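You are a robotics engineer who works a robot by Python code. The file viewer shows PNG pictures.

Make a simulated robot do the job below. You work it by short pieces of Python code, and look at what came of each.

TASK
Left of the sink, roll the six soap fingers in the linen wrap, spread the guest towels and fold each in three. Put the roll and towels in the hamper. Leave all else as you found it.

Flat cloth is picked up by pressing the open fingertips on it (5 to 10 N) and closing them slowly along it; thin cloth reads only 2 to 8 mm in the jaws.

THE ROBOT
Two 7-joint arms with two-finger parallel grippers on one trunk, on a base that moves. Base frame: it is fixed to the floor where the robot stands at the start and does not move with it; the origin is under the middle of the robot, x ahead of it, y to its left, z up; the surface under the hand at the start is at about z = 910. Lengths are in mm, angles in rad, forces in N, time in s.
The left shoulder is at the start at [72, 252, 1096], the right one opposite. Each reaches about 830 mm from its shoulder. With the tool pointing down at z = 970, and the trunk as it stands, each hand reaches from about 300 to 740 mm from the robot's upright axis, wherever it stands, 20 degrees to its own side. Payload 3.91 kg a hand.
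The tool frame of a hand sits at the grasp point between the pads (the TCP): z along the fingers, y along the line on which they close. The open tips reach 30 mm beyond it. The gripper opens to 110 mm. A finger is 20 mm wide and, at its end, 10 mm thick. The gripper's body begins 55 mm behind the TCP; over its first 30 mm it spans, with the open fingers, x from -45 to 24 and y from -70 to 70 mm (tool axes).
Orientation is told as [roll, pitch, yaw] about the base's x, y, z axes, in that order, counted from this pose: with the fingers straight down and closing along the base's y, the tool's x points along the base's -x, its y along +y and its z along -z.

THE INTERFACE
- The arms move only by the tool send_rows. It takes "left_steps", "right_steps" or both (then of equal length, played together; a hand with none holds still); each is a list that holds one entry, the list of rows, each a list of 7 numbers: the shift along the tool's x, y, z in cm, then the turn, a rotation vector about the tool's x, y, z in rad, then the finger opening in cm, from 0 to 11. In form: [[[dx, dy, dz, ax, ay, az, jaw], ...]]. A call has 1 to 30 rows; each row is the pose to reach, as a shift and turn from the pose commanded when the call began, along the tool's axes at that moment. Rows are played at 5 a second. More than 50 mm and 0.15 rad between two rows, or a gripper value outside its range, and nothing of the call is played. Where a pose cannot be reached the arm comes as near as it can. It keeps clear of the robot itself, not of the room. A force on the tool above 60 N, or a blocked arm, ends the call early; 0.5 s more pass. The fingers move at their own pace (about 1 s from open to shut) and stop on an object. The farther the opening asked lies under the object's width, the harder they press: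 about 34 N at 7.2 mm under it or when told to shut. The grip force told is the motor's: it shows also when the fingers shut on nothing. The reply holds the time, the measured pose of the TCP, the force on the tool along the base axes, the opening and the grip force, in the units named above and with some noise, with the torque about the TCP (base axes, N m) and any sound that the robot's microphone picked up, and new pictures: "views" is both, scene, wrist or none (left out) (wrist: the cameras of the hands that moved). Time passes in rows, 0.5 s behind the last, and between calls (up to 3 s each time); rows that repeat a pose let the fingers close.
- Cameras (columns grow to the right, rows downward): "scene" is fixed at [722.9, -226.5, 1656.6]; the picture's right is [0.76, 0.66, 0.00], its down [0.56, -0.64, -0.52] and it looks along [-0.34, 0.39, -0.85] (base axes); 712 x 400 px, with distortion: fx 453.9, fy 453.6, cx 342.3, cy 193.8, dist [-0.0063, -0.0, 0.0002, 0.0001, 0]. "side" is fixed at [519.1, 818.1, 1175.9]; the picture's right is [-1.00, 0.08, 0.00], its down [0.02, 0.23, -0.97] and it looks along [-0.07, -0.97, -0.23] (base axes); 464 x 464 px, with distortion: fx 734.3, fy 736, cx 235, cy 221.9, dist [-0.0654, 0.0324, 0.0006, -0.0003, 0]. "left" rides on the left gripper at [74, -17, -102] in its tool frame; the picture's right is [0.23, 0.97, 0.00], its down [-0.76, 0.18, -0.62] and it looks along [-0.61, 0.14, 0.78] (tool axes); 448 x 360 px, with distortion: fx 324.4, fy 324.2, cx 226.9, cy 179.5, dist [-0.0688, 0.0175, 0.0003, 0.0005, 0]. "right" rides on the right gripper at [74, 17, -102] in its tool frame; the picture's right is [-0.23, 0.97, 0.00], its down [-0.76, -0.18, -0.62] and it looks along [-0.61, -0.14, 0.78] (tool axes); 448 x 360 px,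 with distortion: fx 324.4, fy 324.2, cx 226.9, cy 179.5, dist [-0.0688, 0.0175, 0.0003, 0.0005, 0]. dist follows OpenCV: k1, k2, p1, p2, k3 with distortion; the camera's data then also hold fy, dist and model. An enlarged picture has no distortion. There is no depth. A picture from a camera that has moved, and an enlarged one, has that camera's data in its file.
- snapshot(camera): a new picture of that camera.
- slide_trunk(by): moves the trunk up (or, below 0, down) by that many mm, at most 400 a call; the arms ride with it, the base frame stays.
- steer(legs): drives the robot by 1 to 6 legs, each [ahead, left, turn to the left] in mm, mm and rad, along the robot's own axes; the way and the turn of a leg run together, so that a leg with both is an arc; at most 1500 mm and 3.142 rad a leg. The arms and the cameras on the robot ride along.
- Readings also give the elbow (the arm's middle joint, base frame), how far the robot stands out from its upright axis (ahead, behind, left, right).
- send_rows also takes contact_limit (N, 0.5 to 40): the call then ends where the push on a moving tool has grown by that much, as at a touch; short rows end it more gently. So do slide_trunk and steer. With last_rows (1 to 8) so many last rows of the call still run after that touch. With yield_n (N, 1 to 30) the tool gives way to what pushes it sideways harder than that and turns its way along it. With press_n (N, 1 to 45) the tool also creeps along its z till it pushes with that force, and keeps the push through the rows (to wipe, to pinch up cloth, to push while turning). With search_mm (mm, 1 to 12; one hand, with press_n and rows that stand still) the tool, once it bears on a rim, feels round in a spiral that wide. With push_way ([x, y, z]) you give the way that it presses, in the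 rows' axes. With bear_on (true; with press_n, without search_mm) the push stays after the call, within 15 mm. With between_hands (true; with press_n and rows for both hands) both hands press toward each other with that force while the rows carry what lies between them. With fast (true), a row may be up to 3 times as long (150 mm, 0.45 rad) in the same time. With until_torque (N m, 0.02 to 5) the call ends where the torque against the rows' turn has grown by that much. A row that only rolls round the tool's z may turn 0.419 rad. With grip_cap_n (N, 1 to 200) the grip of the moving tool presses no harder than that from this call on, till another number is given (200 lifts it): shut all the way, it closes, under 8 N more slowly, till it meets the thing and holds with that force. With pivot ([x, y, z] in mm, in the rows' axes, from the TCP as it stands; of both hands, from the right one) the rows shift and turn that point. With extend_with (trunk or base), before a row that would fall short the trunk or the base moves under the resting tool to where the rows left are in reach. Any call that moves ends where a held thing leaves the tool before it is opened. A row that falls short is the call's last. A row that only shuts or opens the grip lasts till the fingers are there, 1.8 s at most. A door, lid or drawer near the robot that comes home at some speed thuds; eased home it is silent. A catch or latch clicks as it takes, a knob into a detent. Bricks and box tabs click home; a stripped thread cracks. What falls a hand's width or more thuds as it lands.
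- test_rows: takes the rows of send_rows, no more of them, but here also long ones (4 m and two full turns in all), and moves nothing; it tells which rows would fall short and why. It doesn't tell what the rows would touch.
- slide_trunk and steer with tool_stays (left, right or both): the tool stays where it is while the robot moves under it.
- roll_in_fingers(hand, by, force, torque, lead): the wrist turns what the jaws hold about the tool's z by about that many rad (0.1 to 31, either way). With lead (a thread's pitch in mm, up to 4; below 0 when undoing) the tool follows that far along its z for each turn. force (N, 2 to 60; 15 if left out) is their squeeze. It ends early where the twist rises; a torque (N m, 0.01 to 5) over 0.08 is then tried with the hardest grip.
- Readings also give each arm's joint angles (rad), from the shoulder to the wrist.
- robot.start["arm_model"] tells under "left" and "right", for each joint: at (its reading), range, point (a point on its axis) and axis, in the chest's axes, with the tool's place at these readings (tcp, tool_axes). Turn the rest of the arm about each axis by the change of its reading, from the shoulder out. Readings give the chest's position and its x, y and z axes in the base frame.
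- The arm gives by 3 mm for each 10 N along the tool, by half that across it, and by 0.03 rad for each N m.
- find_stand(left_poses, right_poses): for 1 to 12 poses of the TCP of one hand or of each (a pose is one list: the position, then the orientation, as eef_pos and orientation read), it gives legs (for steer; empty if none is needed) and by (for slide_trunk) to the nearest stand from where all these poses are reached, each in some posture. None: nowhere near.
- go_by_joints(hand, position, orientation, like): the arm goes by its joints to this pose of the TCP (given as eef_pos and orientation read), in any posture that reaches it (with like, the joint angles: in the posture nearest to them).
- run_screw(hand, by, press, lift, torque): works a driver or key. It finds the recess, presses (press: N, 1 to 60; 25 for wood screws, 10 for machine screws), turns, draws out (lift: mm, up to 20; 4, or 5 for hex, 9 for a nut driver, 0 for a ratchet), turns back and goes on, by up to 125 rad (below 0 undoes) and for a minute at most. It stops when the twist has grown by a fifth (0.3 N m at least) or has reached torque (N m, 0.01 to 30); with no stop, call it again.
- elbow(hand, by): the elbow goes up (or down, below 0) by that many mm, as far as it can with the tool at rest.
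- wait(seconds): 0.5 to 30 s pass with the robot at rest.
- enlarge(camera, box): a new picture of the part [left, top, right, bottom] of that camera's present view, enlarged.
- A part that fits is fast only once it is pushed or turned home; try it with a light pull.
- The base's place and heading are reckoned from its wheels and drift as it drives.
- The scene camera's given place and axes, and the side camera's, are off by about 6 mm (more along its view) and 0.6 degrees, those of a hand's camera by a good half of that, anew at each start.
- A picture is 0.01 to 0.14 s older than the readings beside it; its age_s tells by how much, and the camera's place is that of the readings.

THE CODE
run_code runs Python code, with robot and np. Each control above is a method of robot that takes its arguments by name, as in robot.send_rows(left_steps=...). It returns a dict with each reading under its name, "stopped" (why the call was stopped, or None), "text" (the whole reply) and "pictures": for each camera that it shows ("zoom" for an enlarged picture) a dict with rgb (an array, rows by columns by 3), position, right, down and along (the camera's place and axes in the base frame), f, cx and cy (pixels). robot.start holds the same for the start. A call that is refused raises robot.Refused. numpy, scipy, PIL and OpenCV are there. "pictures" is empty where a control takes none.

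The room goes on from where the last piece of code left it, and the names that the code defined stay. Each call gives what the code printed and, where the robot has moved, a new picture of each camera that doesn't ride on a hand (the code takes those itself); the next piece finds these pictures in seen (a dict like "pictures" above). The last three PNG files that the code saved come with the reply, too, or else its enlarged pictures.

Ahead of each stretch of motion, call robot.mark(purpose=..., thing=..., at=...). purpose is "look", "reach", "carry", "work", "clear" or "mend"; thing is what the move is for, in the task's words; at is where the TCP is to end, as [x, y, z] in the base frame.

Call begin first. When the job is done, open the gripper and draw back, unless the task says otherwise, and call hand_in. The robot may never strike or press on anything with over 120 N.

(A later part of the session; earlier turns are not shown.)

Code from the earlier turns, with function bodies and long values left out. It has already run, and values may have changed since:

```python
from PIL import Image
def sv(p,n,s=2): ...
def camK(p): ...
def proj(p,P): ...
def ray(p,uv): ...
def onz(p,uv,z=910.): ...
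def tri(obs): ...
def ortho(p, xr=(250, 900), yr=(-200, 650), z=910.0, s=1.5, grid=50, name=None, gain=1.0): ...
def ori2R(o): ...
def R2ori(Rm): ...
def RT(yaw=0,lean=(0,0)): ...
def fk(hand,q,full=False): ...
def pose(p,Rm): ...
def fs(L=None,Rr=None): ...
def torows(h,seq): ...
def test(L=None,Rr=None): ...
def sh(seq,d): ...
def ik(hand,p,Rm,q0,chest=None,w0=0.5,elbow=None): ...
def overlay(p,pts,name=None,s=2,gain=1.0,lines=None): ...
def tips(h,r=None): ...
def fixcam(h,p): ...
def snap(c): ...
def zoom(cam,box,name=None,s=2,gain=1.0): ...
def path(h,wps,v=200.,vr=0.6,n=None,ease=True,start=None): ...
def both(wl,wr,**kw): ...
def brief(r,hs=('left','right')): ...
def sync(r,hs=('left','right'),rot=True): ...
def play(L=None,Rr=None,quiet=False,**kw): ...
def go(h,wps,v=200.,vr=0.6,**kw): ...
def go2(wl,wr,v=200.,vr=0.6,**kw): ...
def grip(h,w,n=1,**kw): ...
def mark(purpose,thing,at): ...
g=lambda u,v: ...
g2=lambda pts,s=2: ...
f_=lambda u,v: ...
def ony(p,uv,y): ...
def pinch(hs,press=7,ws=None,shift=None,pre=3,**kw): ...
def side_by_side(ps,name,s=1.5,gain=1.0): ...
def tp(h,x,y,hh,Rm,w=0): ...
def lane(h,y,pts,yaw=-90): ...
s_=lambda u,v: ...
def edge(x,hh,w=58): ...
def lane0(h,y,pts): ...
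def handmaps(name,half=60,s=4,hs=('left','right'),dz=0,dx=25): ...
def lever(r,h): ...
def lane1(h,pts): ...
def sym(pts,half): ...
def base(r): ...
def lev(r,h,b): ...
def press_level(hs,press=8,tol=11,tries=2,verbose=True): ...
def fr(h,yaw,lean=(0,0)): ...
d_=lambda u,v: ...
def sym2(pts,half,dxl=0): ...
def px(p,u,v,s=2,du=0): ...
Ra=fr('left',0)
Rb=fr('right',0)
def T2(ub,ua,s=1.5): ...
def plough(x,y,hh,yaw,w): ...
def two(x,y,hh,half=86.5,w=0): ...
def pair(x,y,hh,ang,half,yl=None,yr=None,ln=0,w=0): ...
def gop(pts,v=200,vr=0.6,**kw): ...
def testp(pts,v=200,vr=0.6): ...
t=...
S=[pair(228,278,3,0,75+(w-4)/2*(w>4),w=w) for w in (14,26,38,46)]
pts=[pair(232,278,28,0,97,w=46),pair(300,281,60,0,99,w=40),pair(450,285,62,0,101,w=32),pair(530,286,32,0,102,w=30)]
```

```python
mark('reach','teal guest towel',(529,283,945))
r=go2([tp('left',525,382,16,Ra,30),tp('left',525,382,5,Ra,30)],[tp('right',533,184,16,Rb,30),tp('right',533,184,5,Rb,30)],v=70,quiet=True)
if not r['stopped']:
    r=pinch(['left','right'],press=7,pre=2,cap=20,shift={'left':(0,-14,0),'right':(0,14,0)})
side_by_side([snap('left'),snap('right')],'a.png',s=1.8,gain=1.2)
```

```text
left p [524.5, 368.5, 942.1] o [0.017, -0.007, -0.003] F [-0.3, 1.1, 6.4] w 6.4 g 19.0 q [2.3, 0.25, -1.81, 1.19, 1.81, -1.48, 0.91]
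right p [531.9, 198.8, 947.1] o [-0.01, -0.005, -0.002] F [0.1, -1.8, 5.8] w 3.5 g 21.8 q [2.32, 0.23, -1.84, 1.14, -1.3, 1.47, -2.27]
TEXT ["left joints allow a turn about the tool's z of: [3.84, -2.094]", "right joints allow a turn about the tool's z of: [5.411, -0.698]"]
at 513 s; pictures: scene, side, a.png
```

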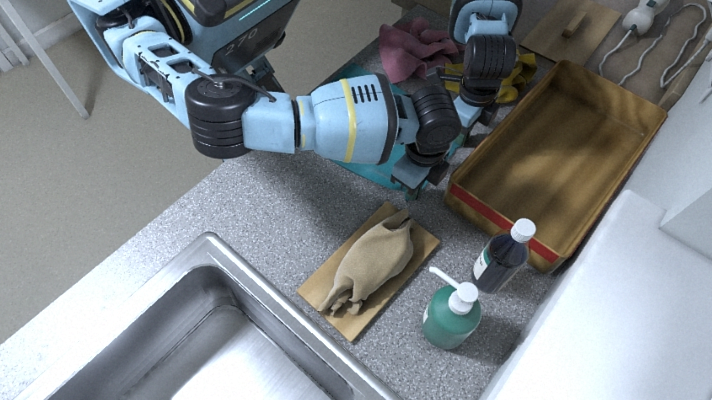

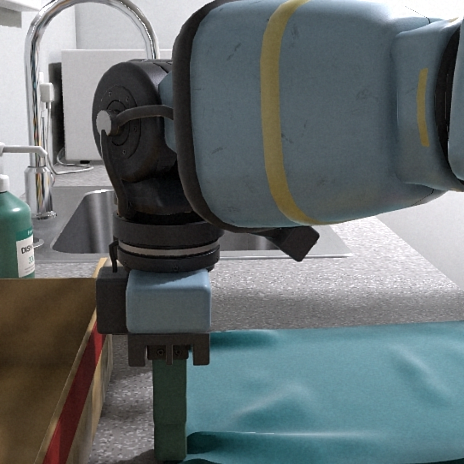

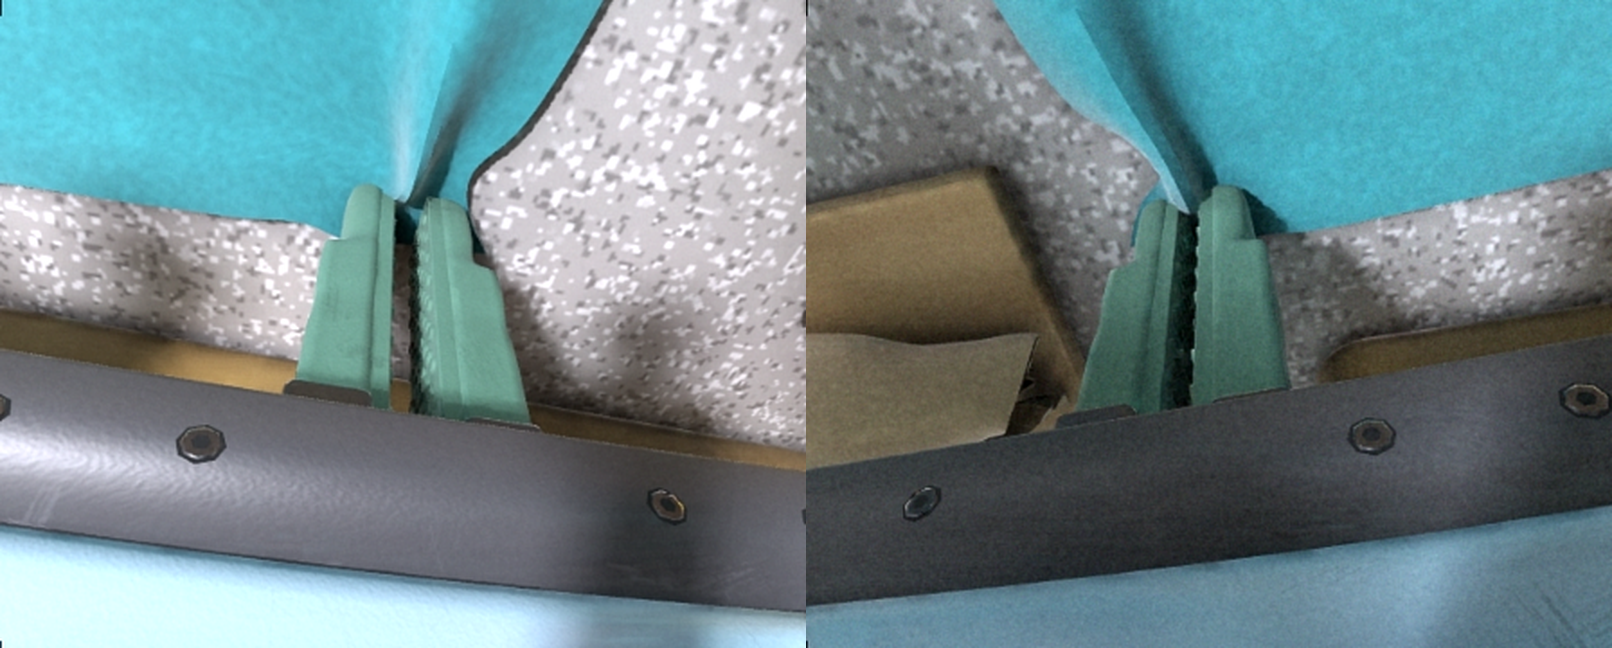

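```python
def pr2(x,y,hh,half,ln=0,w=0,dx=4): return (tp('left',x-dx,y+half,hh,fr('left',0,(ln,0)),w),tp('right',x+dx,y-half,hh,fr('right',0,(ln,0)),w))
mark('work','teal guest towel',(335,284,965))
pts=[pr2(522,283.6,20,85.5),pr2(500,283.6,52,85.5,-8),pr2(458,283.6,80,85.5,-18)]
pts2=[pr2(410,283.6,84,85.5,-28),pr2(372,283.6,60,85.5,-36),pr2(356,283.6,28,85.5,-40)]
print(testp(pts+pts2,v=110))
r=gop(pts,v=90)
a=zoom('side',[130,240,464,464],'b.png',s=1.5,gain=1.2)
```

```text
(13, 'every row is in reach')
left p [444.4, 368.7, 1015.0] o [0.019, -0.316, -0.01] F [0.3, 0.0, -0.5] w 3.7 g 19.9 q [2.52, 0.44, -1.79, 1.81, 1.63, -1.4, 1.34]
right p [453.5, 197.9, 1019.2] o [-0.002, -0.311, 0.002] F [0.8, -0.5, -0.4] w 3.5 g 21.5 q [2.54, 0.44, -1.81, 1.77, -1.49, 1.37, -1.84]
TEXT ["left joints allow a turn about the tool's z of: [4.189, -1.571]", "right joints allow a turn about the tool's z of: [4.887, -1.047]"]
at 515 s; pictures: scene, side, b.png
```

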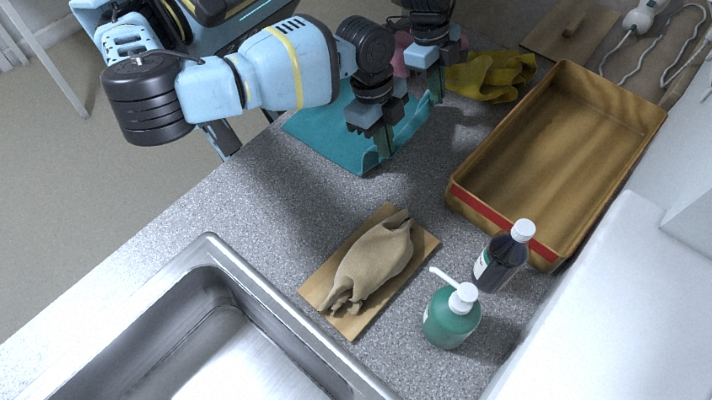

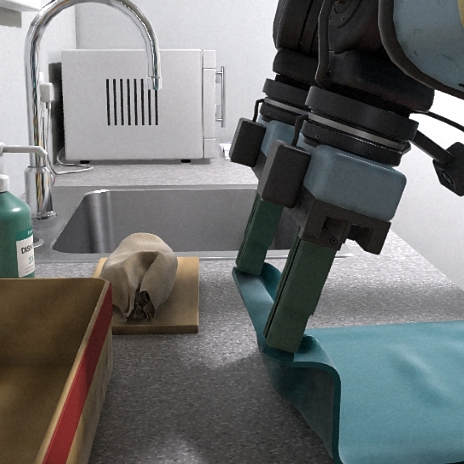

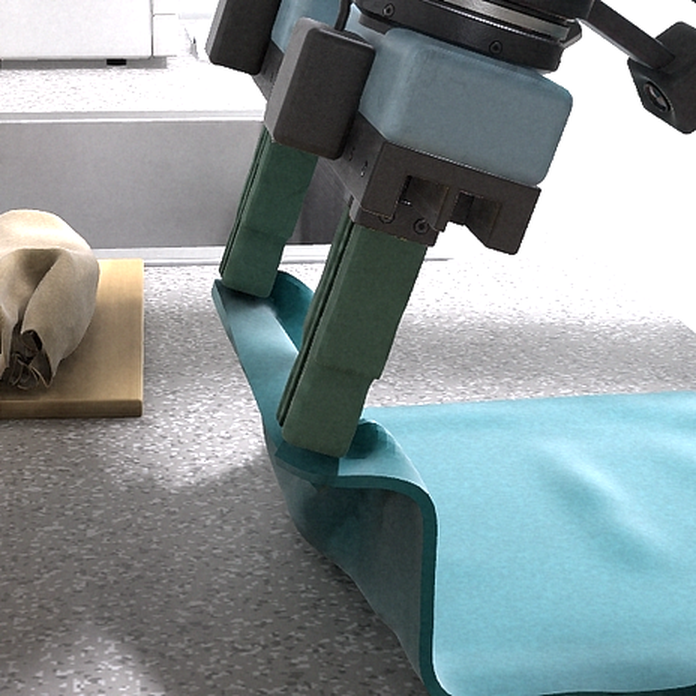

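```python
pts2=[pr2(420,283.6,74,85.5,-28),pr2(386,283.6,52,85.5,-37),pr2(366,283.6,26,85.5,-42)]
r=gop(pts2,v=90)
a=zoom('side',[200,260,464,464],'b.png',s=1.5,gain=1.2)
b=zoom('scene',[260,40,470,200],'c.png',s=1.5,gain=1.2)
o=ortho(b,xr=(180,480),yr=(120,460),z=920,s=3,grid=20,name='a.png',gain=1.2)
```

```text
left p [342.4, 368.6, 954.4] o [0.026, -0.731, -0.021] F [0.8, 0.2, 0.3] w 3.7 g 19.8 q [2.53, 0.4, -1.95, 2.42, 1.02, -1.48, 2.08]
right p [350.4, 198.7, 959.7] o [-0.005, -0.731, 0.005] F [1.0, 0.0, 0.5] w 3.5 g 21.6 q [2.58, 0.41, -1.98, 2.4, -2.11, 1.41, -1.07]
TEXT ["left joints allow a turn about the tool's z of: [5.236, -1.222]", "right joints allow a turn about the tool's z of: [4.538, -2.094]"]
at 517 s; pictures: scene, side, b.png, c.png, a.png
```

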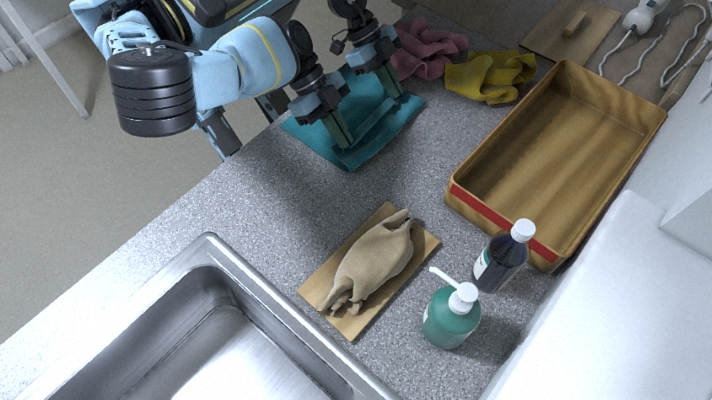

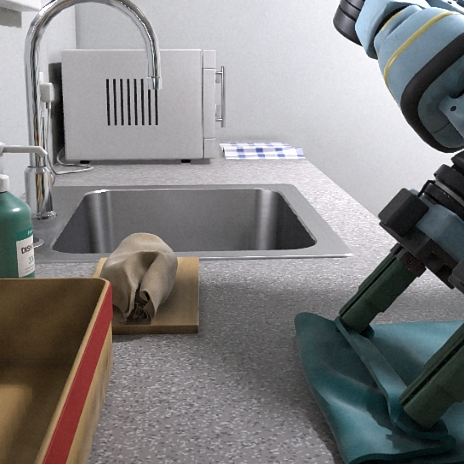

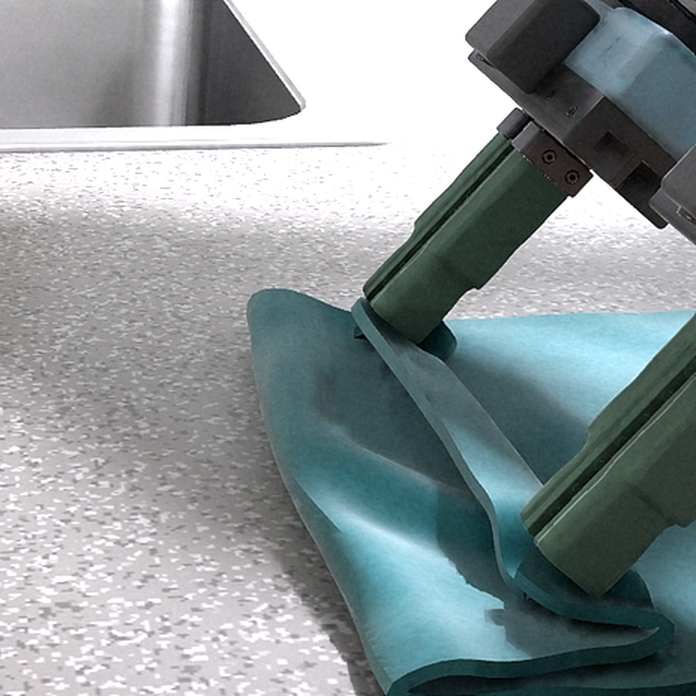

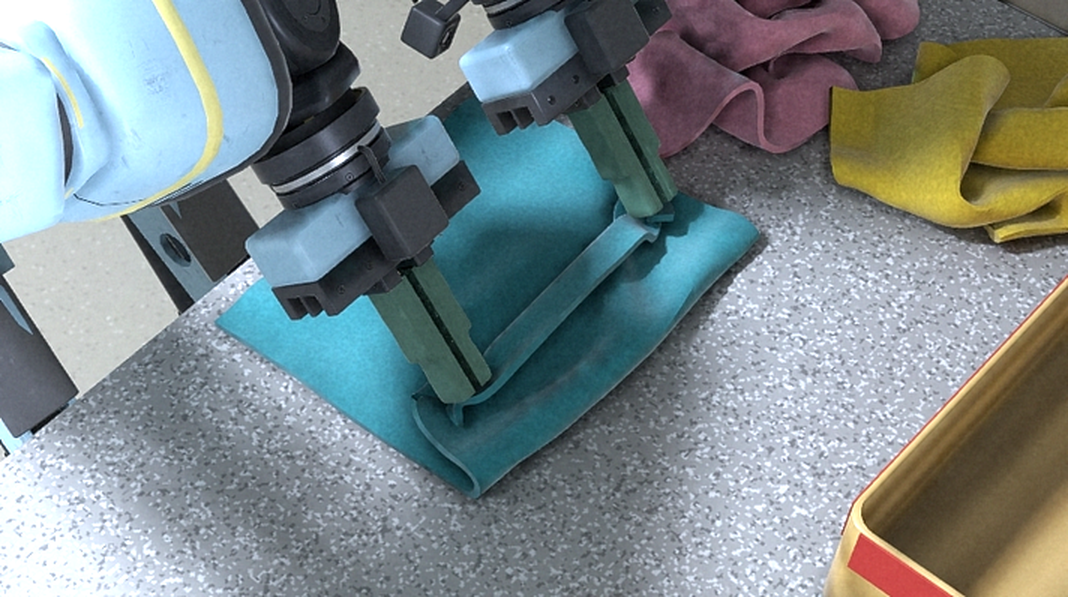

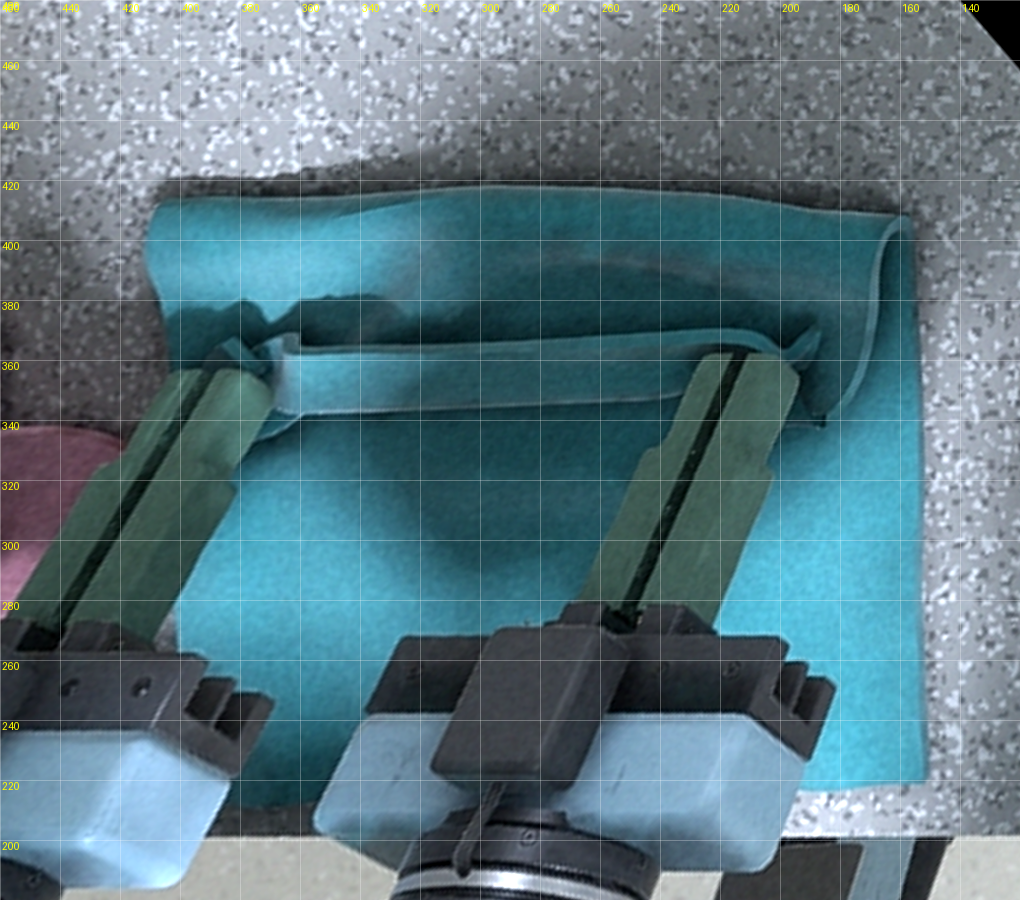

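```python
pts2=[pr2(378,283.6,36,85.5,-44),pr2(396,283.6,34,85.5,-45),pr2(397,283.6,26,85.5,-45)]
r=gop(pts2,v=60)
a=zoom('side',[200,260,464,464],'b.png',s=1.5,gain=1.2)
b=zoom('scene',[260,40,470,200],None,s=1.5,gain=1.2)
o=ortho(b,xr=(180,480),yr=(120,460),z=920,s=3,grid=20,name='a.png',gain=1.2)
```

```text
left p [372.3, 368.5, 953.4] o [0.024, -0.787, -0.021] F [0.5, 0.2, 0.5] w 3.7 g 19.1 q [2.52, 0.41, -1.99, 2.35, 0.94, -1.45, 2.04]
right p [380.1, 198.6, 957.6] o [-0.014, -0.782, 0.01] F [0.8, -0.3, 0.0] w 3.5 g 21.4 q [2.56, 0.42, -2.02, 2.34, -2.18, 1.4, -1.11]
TEXT ["left joints allow a turn about the tool's z of: [5.236, -1.396]", "right joints allow a turn about the tool's z of: [4.712, -2.094]"]
at 519 s; pictures: scene, side, b.png, a.png
```

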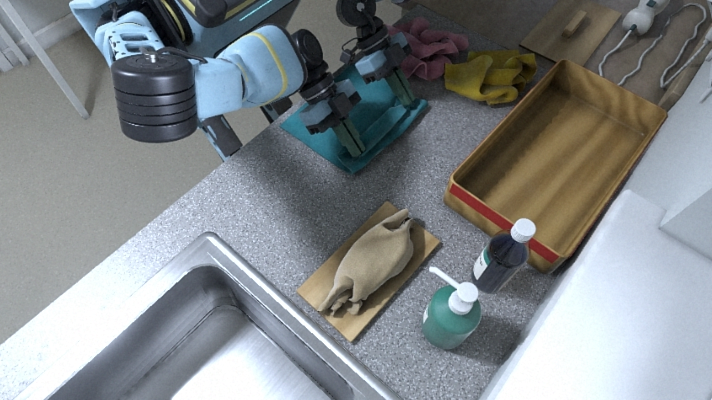

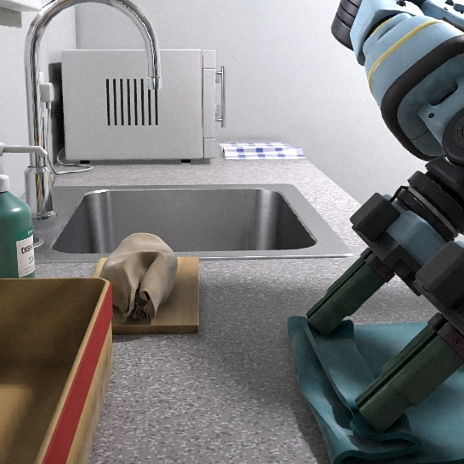

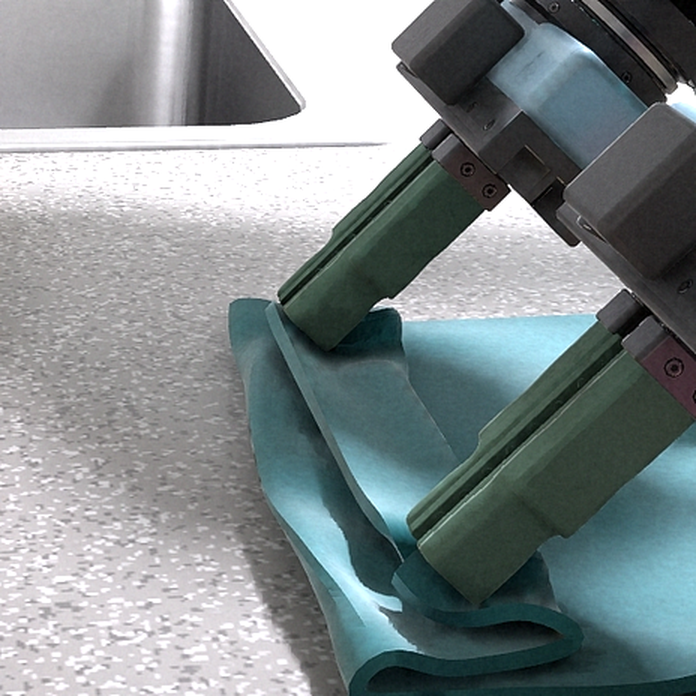

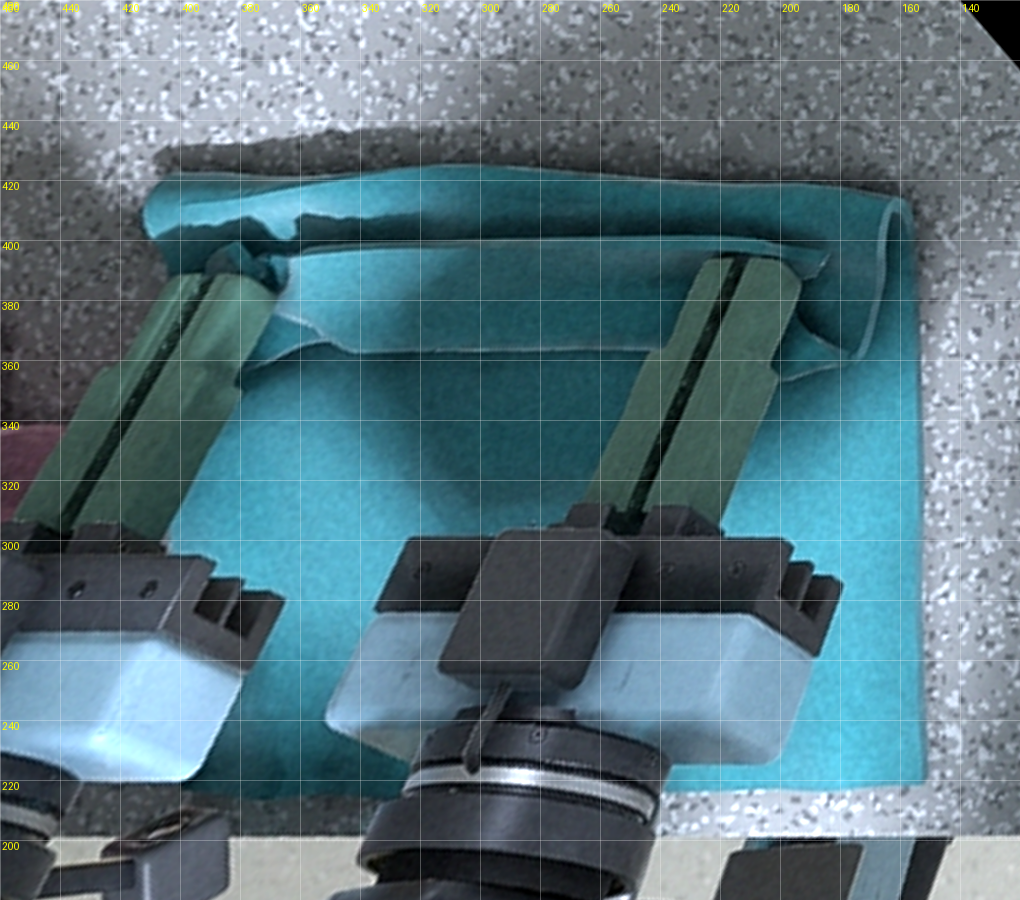

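```python
r=gop([pr2(386,283.6,40,85.5,-45)],v=60,quiet=True)
mark('clear','teal guest towel',(300,284,1000))
S=[pr2(386,283.6,40,85.5+(w-4)/2,-45,w=w) for w in (14,26)]
r=play([s[0] for s in S],[s[1] for s in S],quiet=True)
r=gop([pr2(362,283.6,58,97,-42,w=30),pr2(300,282,75,99,-22,w=30),pr2(240,279,50,100,-4,w=30)],v=140)
a=zoom('side',[200,260,464,464],'b.png',s=1.5,gain=1.2)
b=zoom('scene',[260,40,470,200],'c.png',s=1.5,gain=1.2)
o=ortho(b,xr=(180,480),yr=(120,460),z=920,s=3,grid=20,name='a.png',gain=1.2)
```

```text
left p [233.7, 378.1, 985.3] o [0.021, -0.068, 0.0] F [0.3, 0.2, -0.7] w 30.5 g 0.1 q [2.56, 0.52, -1.7, 2.38, 1.87, -1.4, 1.81]
right p [241.9, 179.3, 991.6] o [-0.004, -0.07, 0.0] F [0.7, -0.4, 0.0] w 29.8 g 0.0 q [2.57, 0.58, -1.7, 2.38, -1.26, 1.4, -1.39]
TEXT ["left joints allow a turn about the tool's z of: [4.887, -1.222]", "right joints allow a turn about the tool's z of: [4.538, -1.571]"]
at 523 s; pictures: scene, side, b.png, c.png, a.png
```

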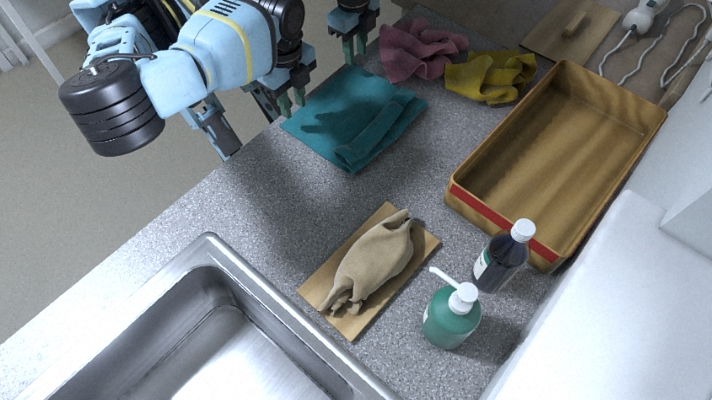

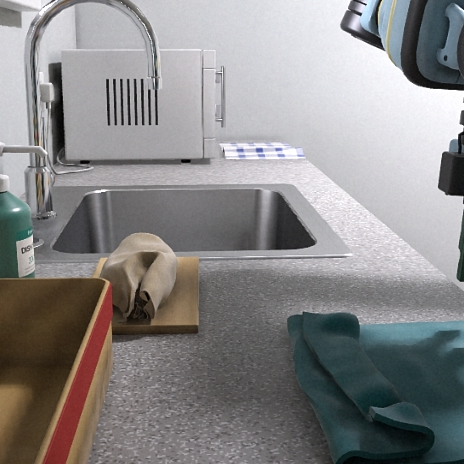

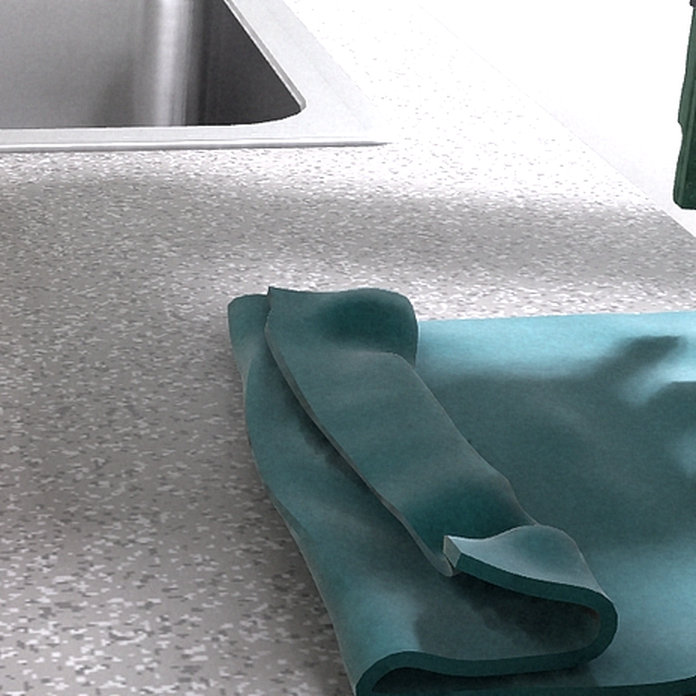

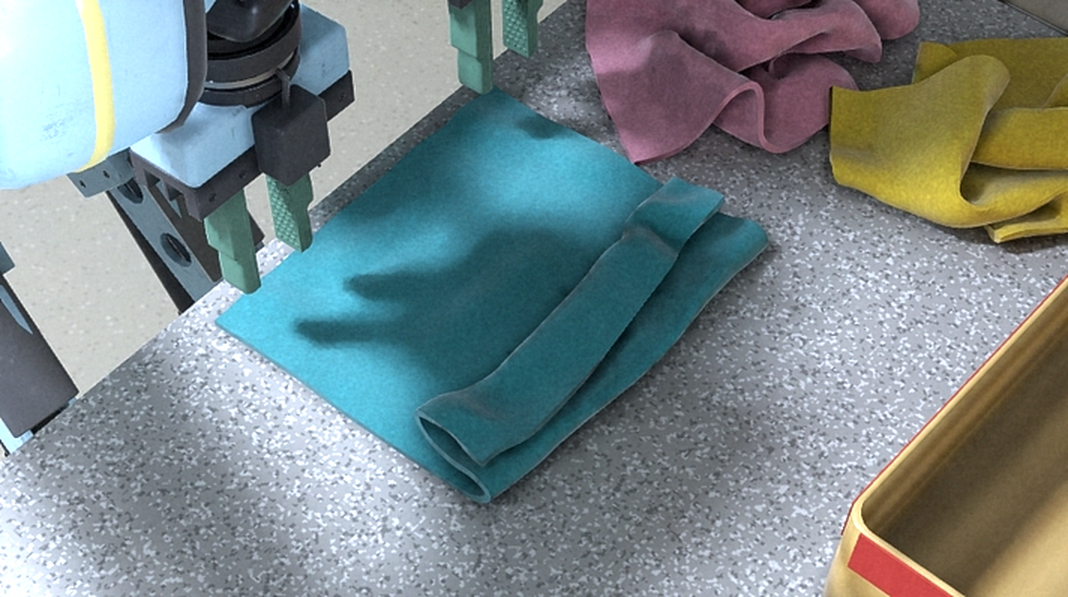

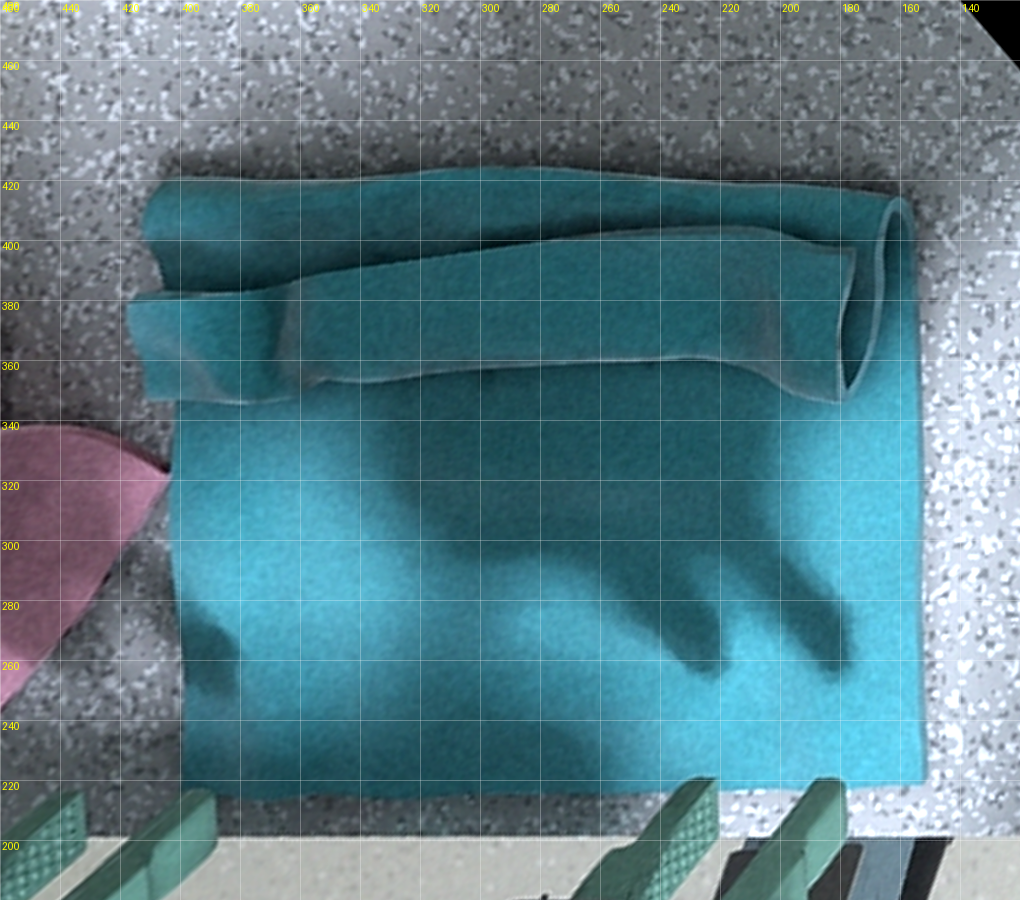

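```python
mark('mend','teal guest towel',(415,284,958))
def lr(xl,xr,hh,w=56,yl=352,yr=212,ln=0): return (tp('left',xl,yl,hh,fr('left',0,(ln,0)),w),tp('right',xr,yr,hh,fr('right',0,(ln,0)),w))
pts=[lr(320,330,70,45,365,195),lr(402,420,48,56,360,205),lr(410,428,14,56,358,207)]
print(testp(pts,v=170))
r=gop(pts,v=170)
a=zoom('side',[200,260,464,464],'b.png',s=1.5,gain=1.2)
side_by_side([snap('left'),snap('right')],'a.png',s=1.8,gain=1.2)
```

```text
(8, 'every row is in reach')
left p [410.4, 356.9, 950.2] o [0.019, 0.0, 0.0] F [0.2, 0.2, -0.4] w 55.5 g 0.1 q [2.38, 0.4, -1.79, 1.73, 1.8, -1.45, 1.29]
right p [428.5, 208.0, 954.4] o [-0.007, 0.0, 0.0] F [0.7, -0.5, 0.1] w 54.8 g 0.1 q [2.38, 0.39, -1.79, 1.66, -1.32, 1.45, -1.92]
TEXT ["left joints allow a turn about the tool's z of: [4.189, -1.745]", "right joints allow a turn about the tool's z of: [5.236, -1.047]"]
at 525 s; pictures: scene, side, b.png, a.png
```

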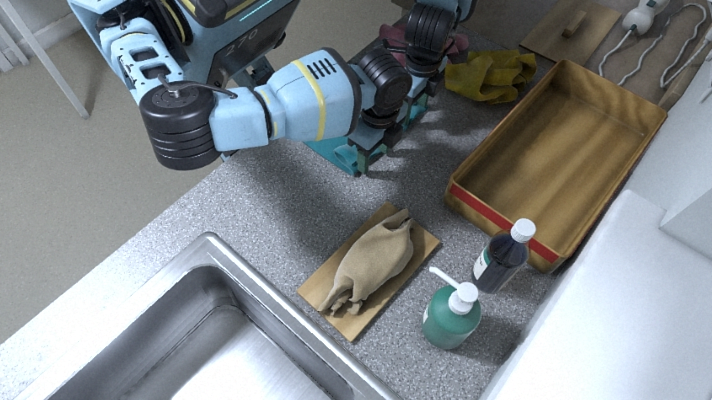

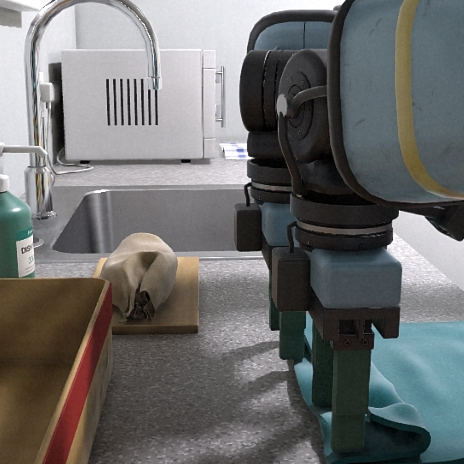

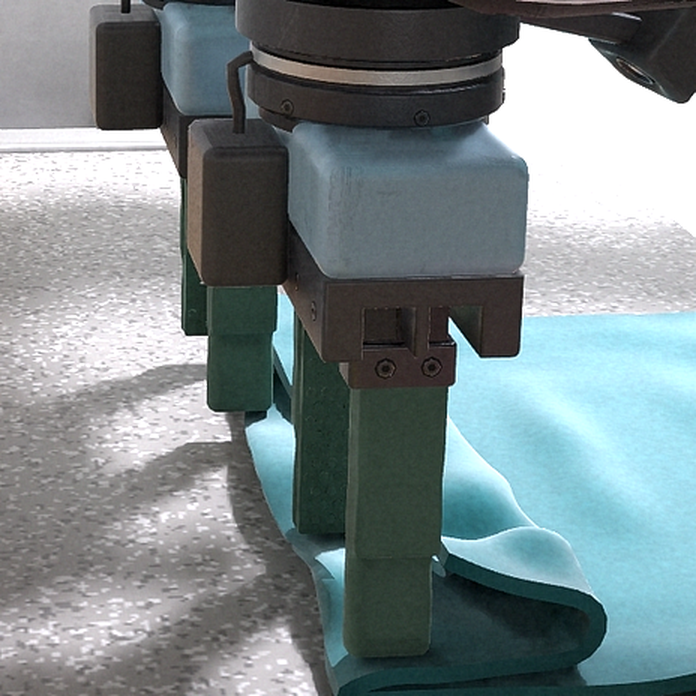

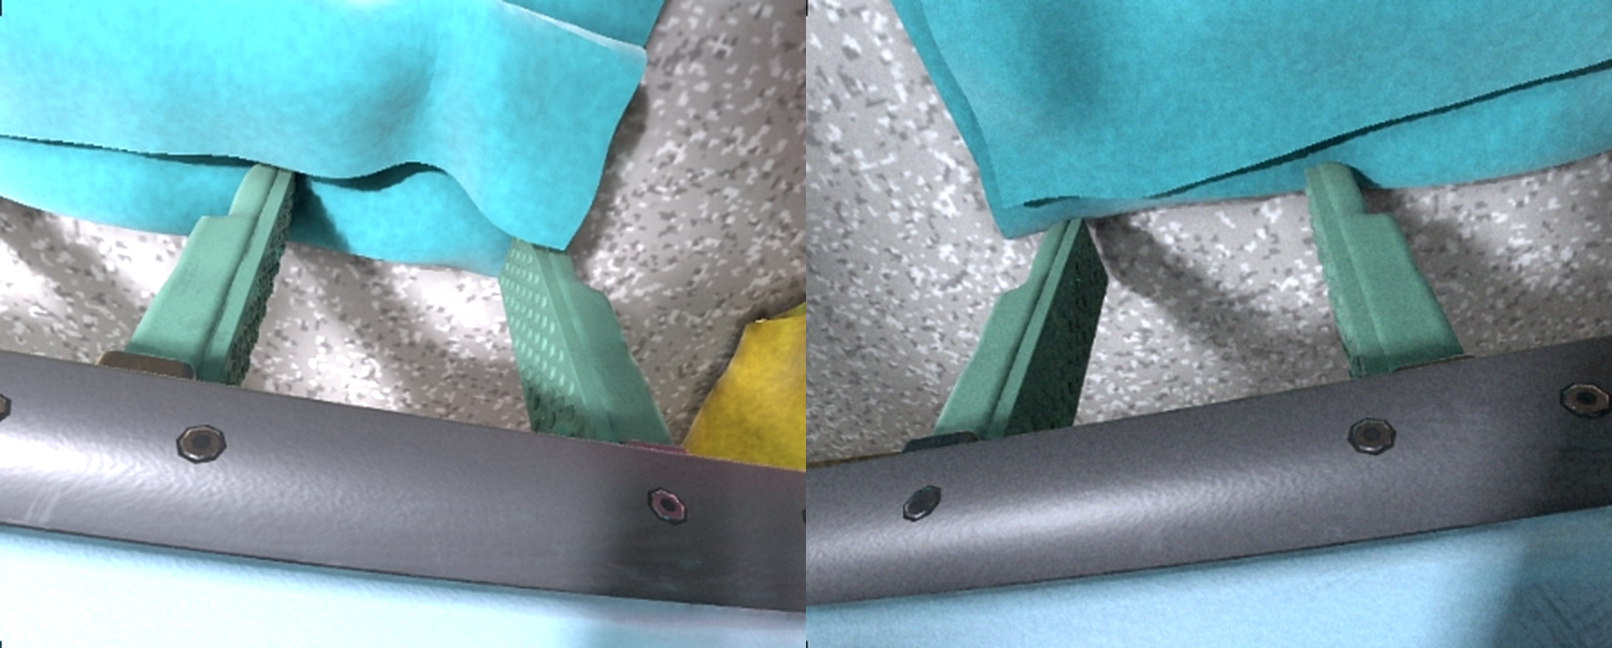

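```python
mark('mend','teal guest towel',(320,284,975))
pts=[lr(404,417,16,56,358,207),lr(394,404,26,56,358,207),lr(378,385,37,56,358,207),lr(358,362,39,56,358,207),lr(335,339,33,56,358,207),lr(305,310,34,50,362,202),lr(250,256,50,32,374,186)]
r=gop(pts,v=90)
a=zoom('side',[200,260,464,464],'b.png',s=1.5,gain=1.2)
b=zoom('scene',[260,40,470,200],'c.png',s=1.5,gain=1.2)
o=ortho(b,xr=(180,480),yr=(120,460),z=918,s=3,grid=20,name='a.png',gain=1.2)
```

```text
left p [250.7, 373.3, 985.8] o [0.022, -0.002, 0.002] F [0.5, 0.2, -0.7] w 31.7 g 0.1 q [2.54, 0.51, -1.7, 2.28, 1.92, -1.42, 1.72]
right p [256.4, 186.6, 991.2] o [-0.005, 0.0, 0.0] F [0.6, -0.3, 0.0] w 31.8 g 0.0 q [2.53, 0.56, -1.69, 2.28, -1.22, 1.43, -1.47]
TEXT ["left joints allow a turn about the tool's z of: [4.712, -1.396]", "right joints allow a turn about the tool's z of: [4.538, -1.571]"]
at 528 s; pictures: scene, side, b.png, c.png, a.png
```

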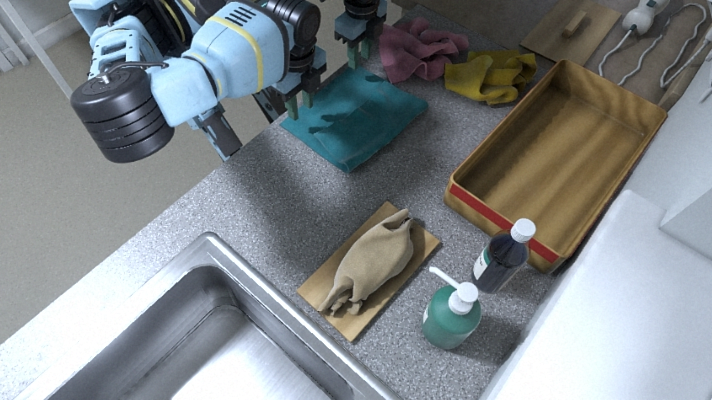

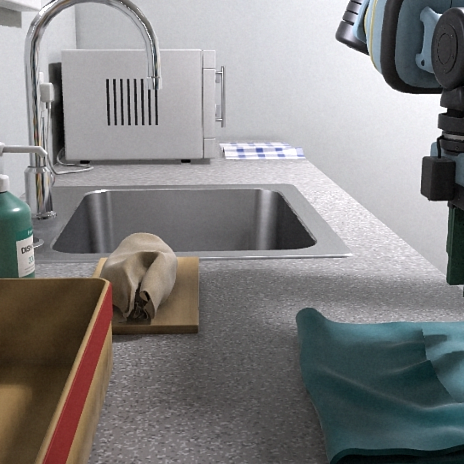

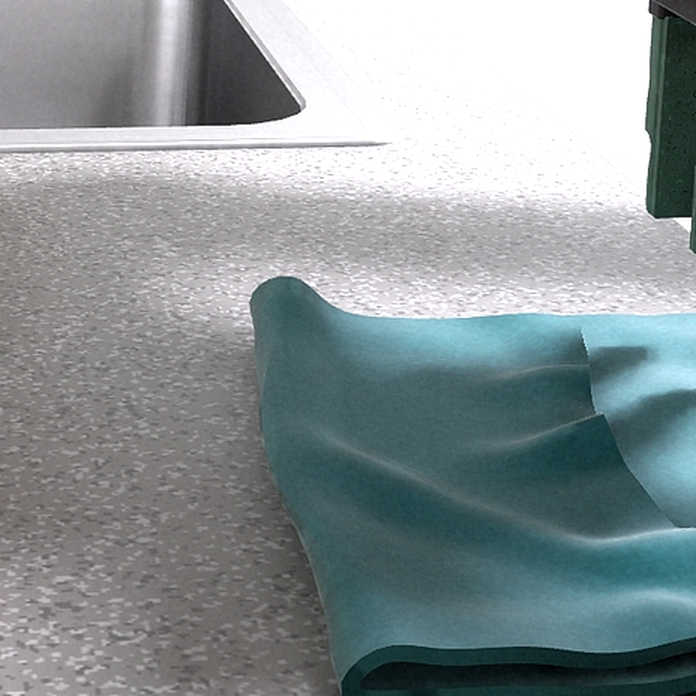

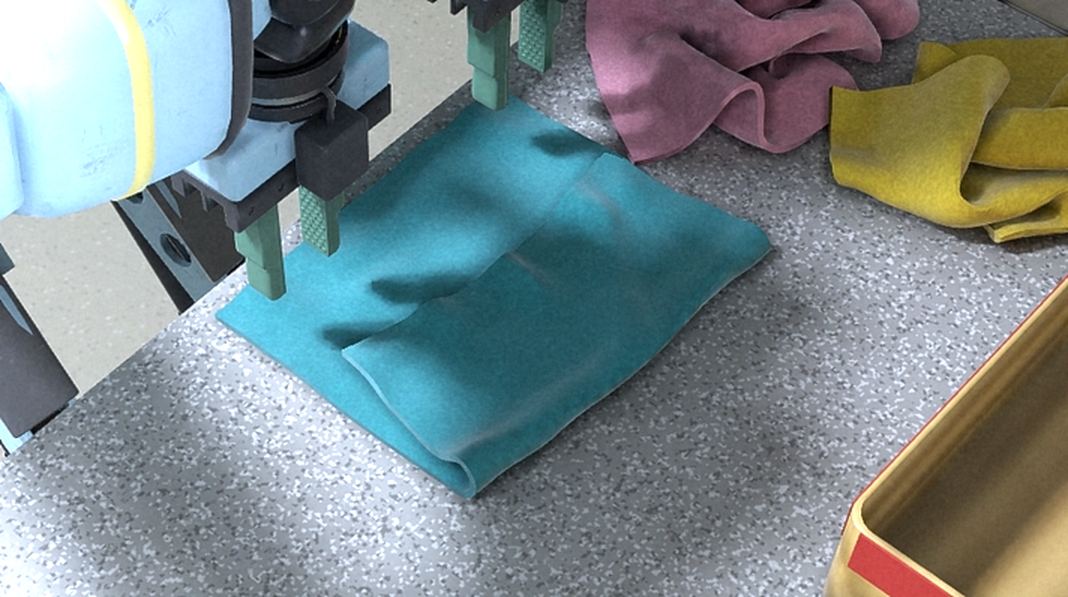

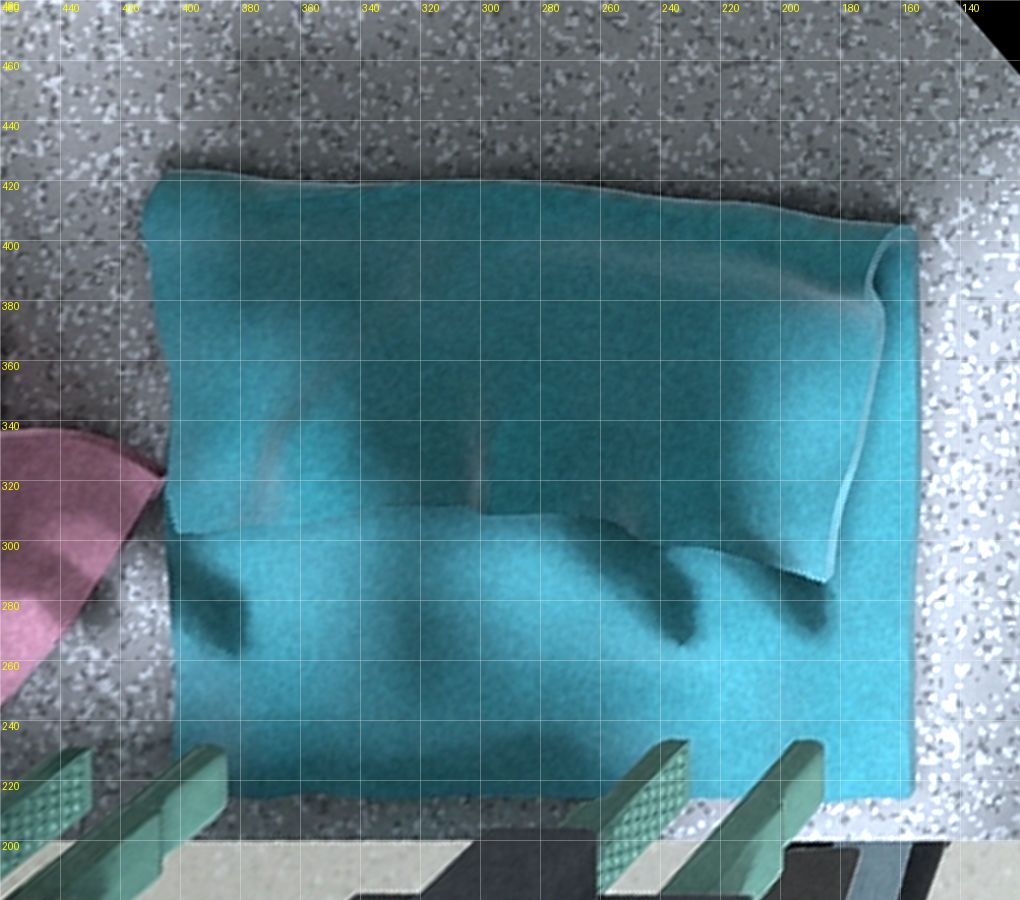

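```python
mark('mend','teal guest towel',(306,190,968))
r=go('right',[tp('right',290,189,42,Rb,30),tp('right',306,190,26,Rb,30)],v=120)
P=handmaps('a.png',half=60,s=6,hs=('right',),dz=6,dx=10)
overlay(P['right'],tips('right'),'b.png',s=2,gain=1.2);
```

```text
right p [306.2, 190.8, 966.8] o [-0.007, 0.0, 0.0] F [0.5, -0.4, 0.0] w 31.8 g 0.1 q [2.46, 0.54, -1.75, 2.14, -1.3, 1.43, -1.59]
TEXT ["right joints allow a turn about the tool's z of: [4.712, -1.396]"]
at 529 s; pictures: scene, side, a.png, b.png
```

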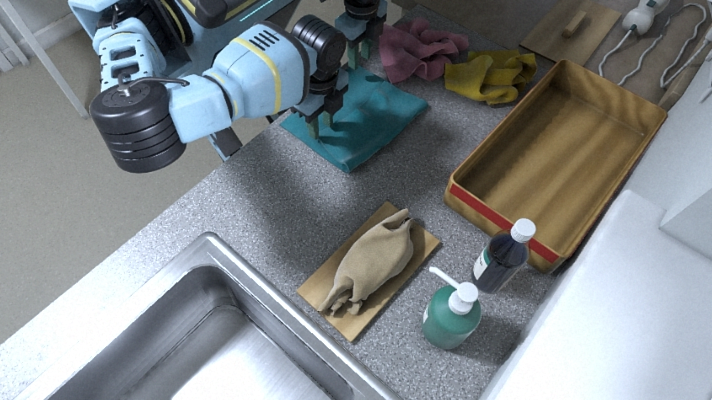

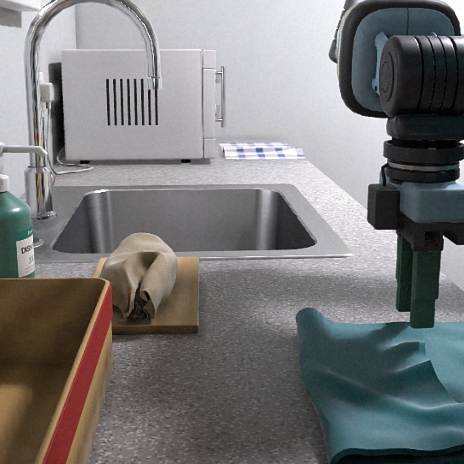

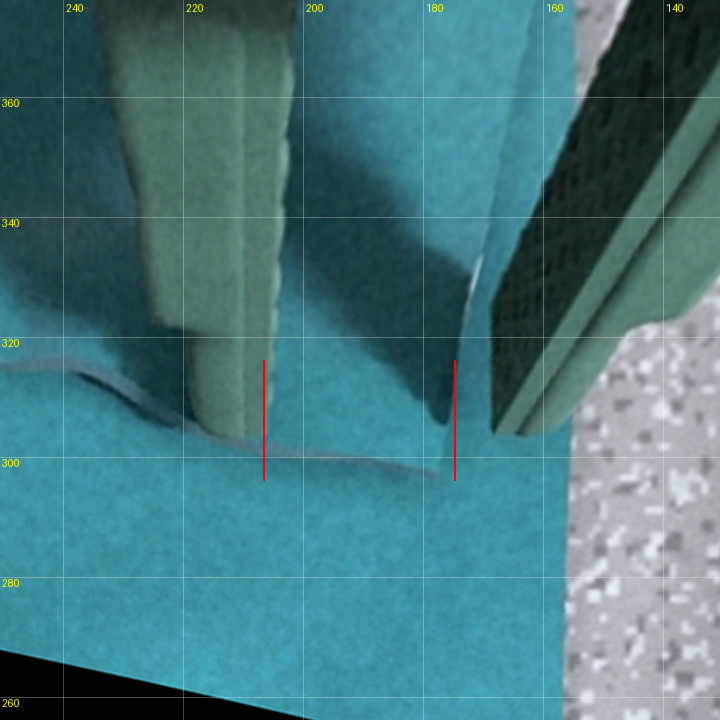

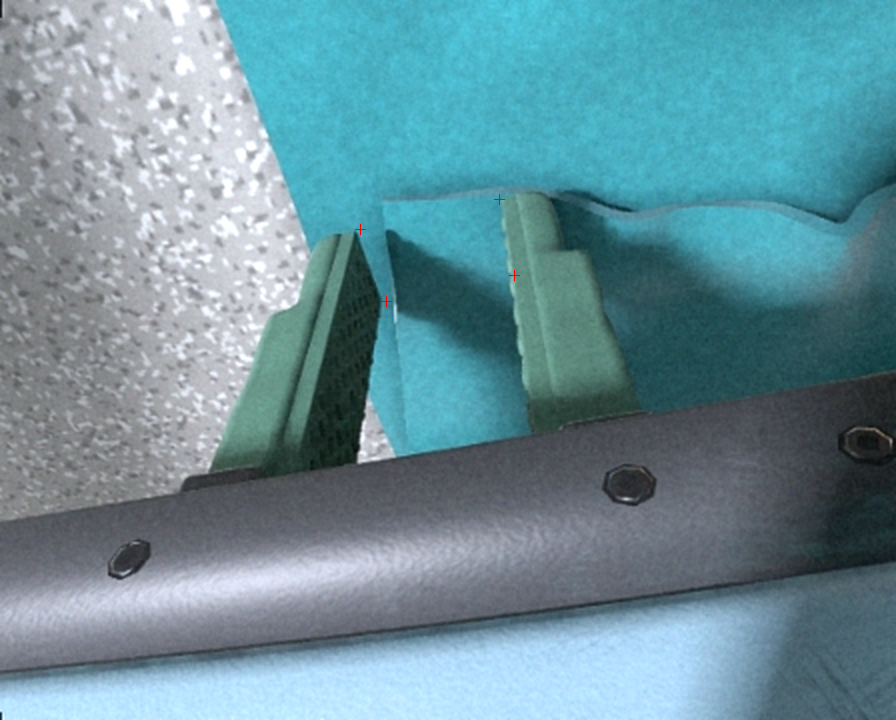

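```python
import inspect
o=handmaps('hm.png',half=70,s=5,hs=('right',),dx=20)
Image.fromarray(o['right']['rgb']).resize((896,720),Image.LANCZOS).save('r.png')
z=zoom('scene',[260,40,470,200],'z.png',2)
ortho(z,xr=(190,470),yr=(110,450),z=914,s=3,grid=20,name='o.png')
```

```text
at 529 s; pictures: r.png, z.png, o.png
```

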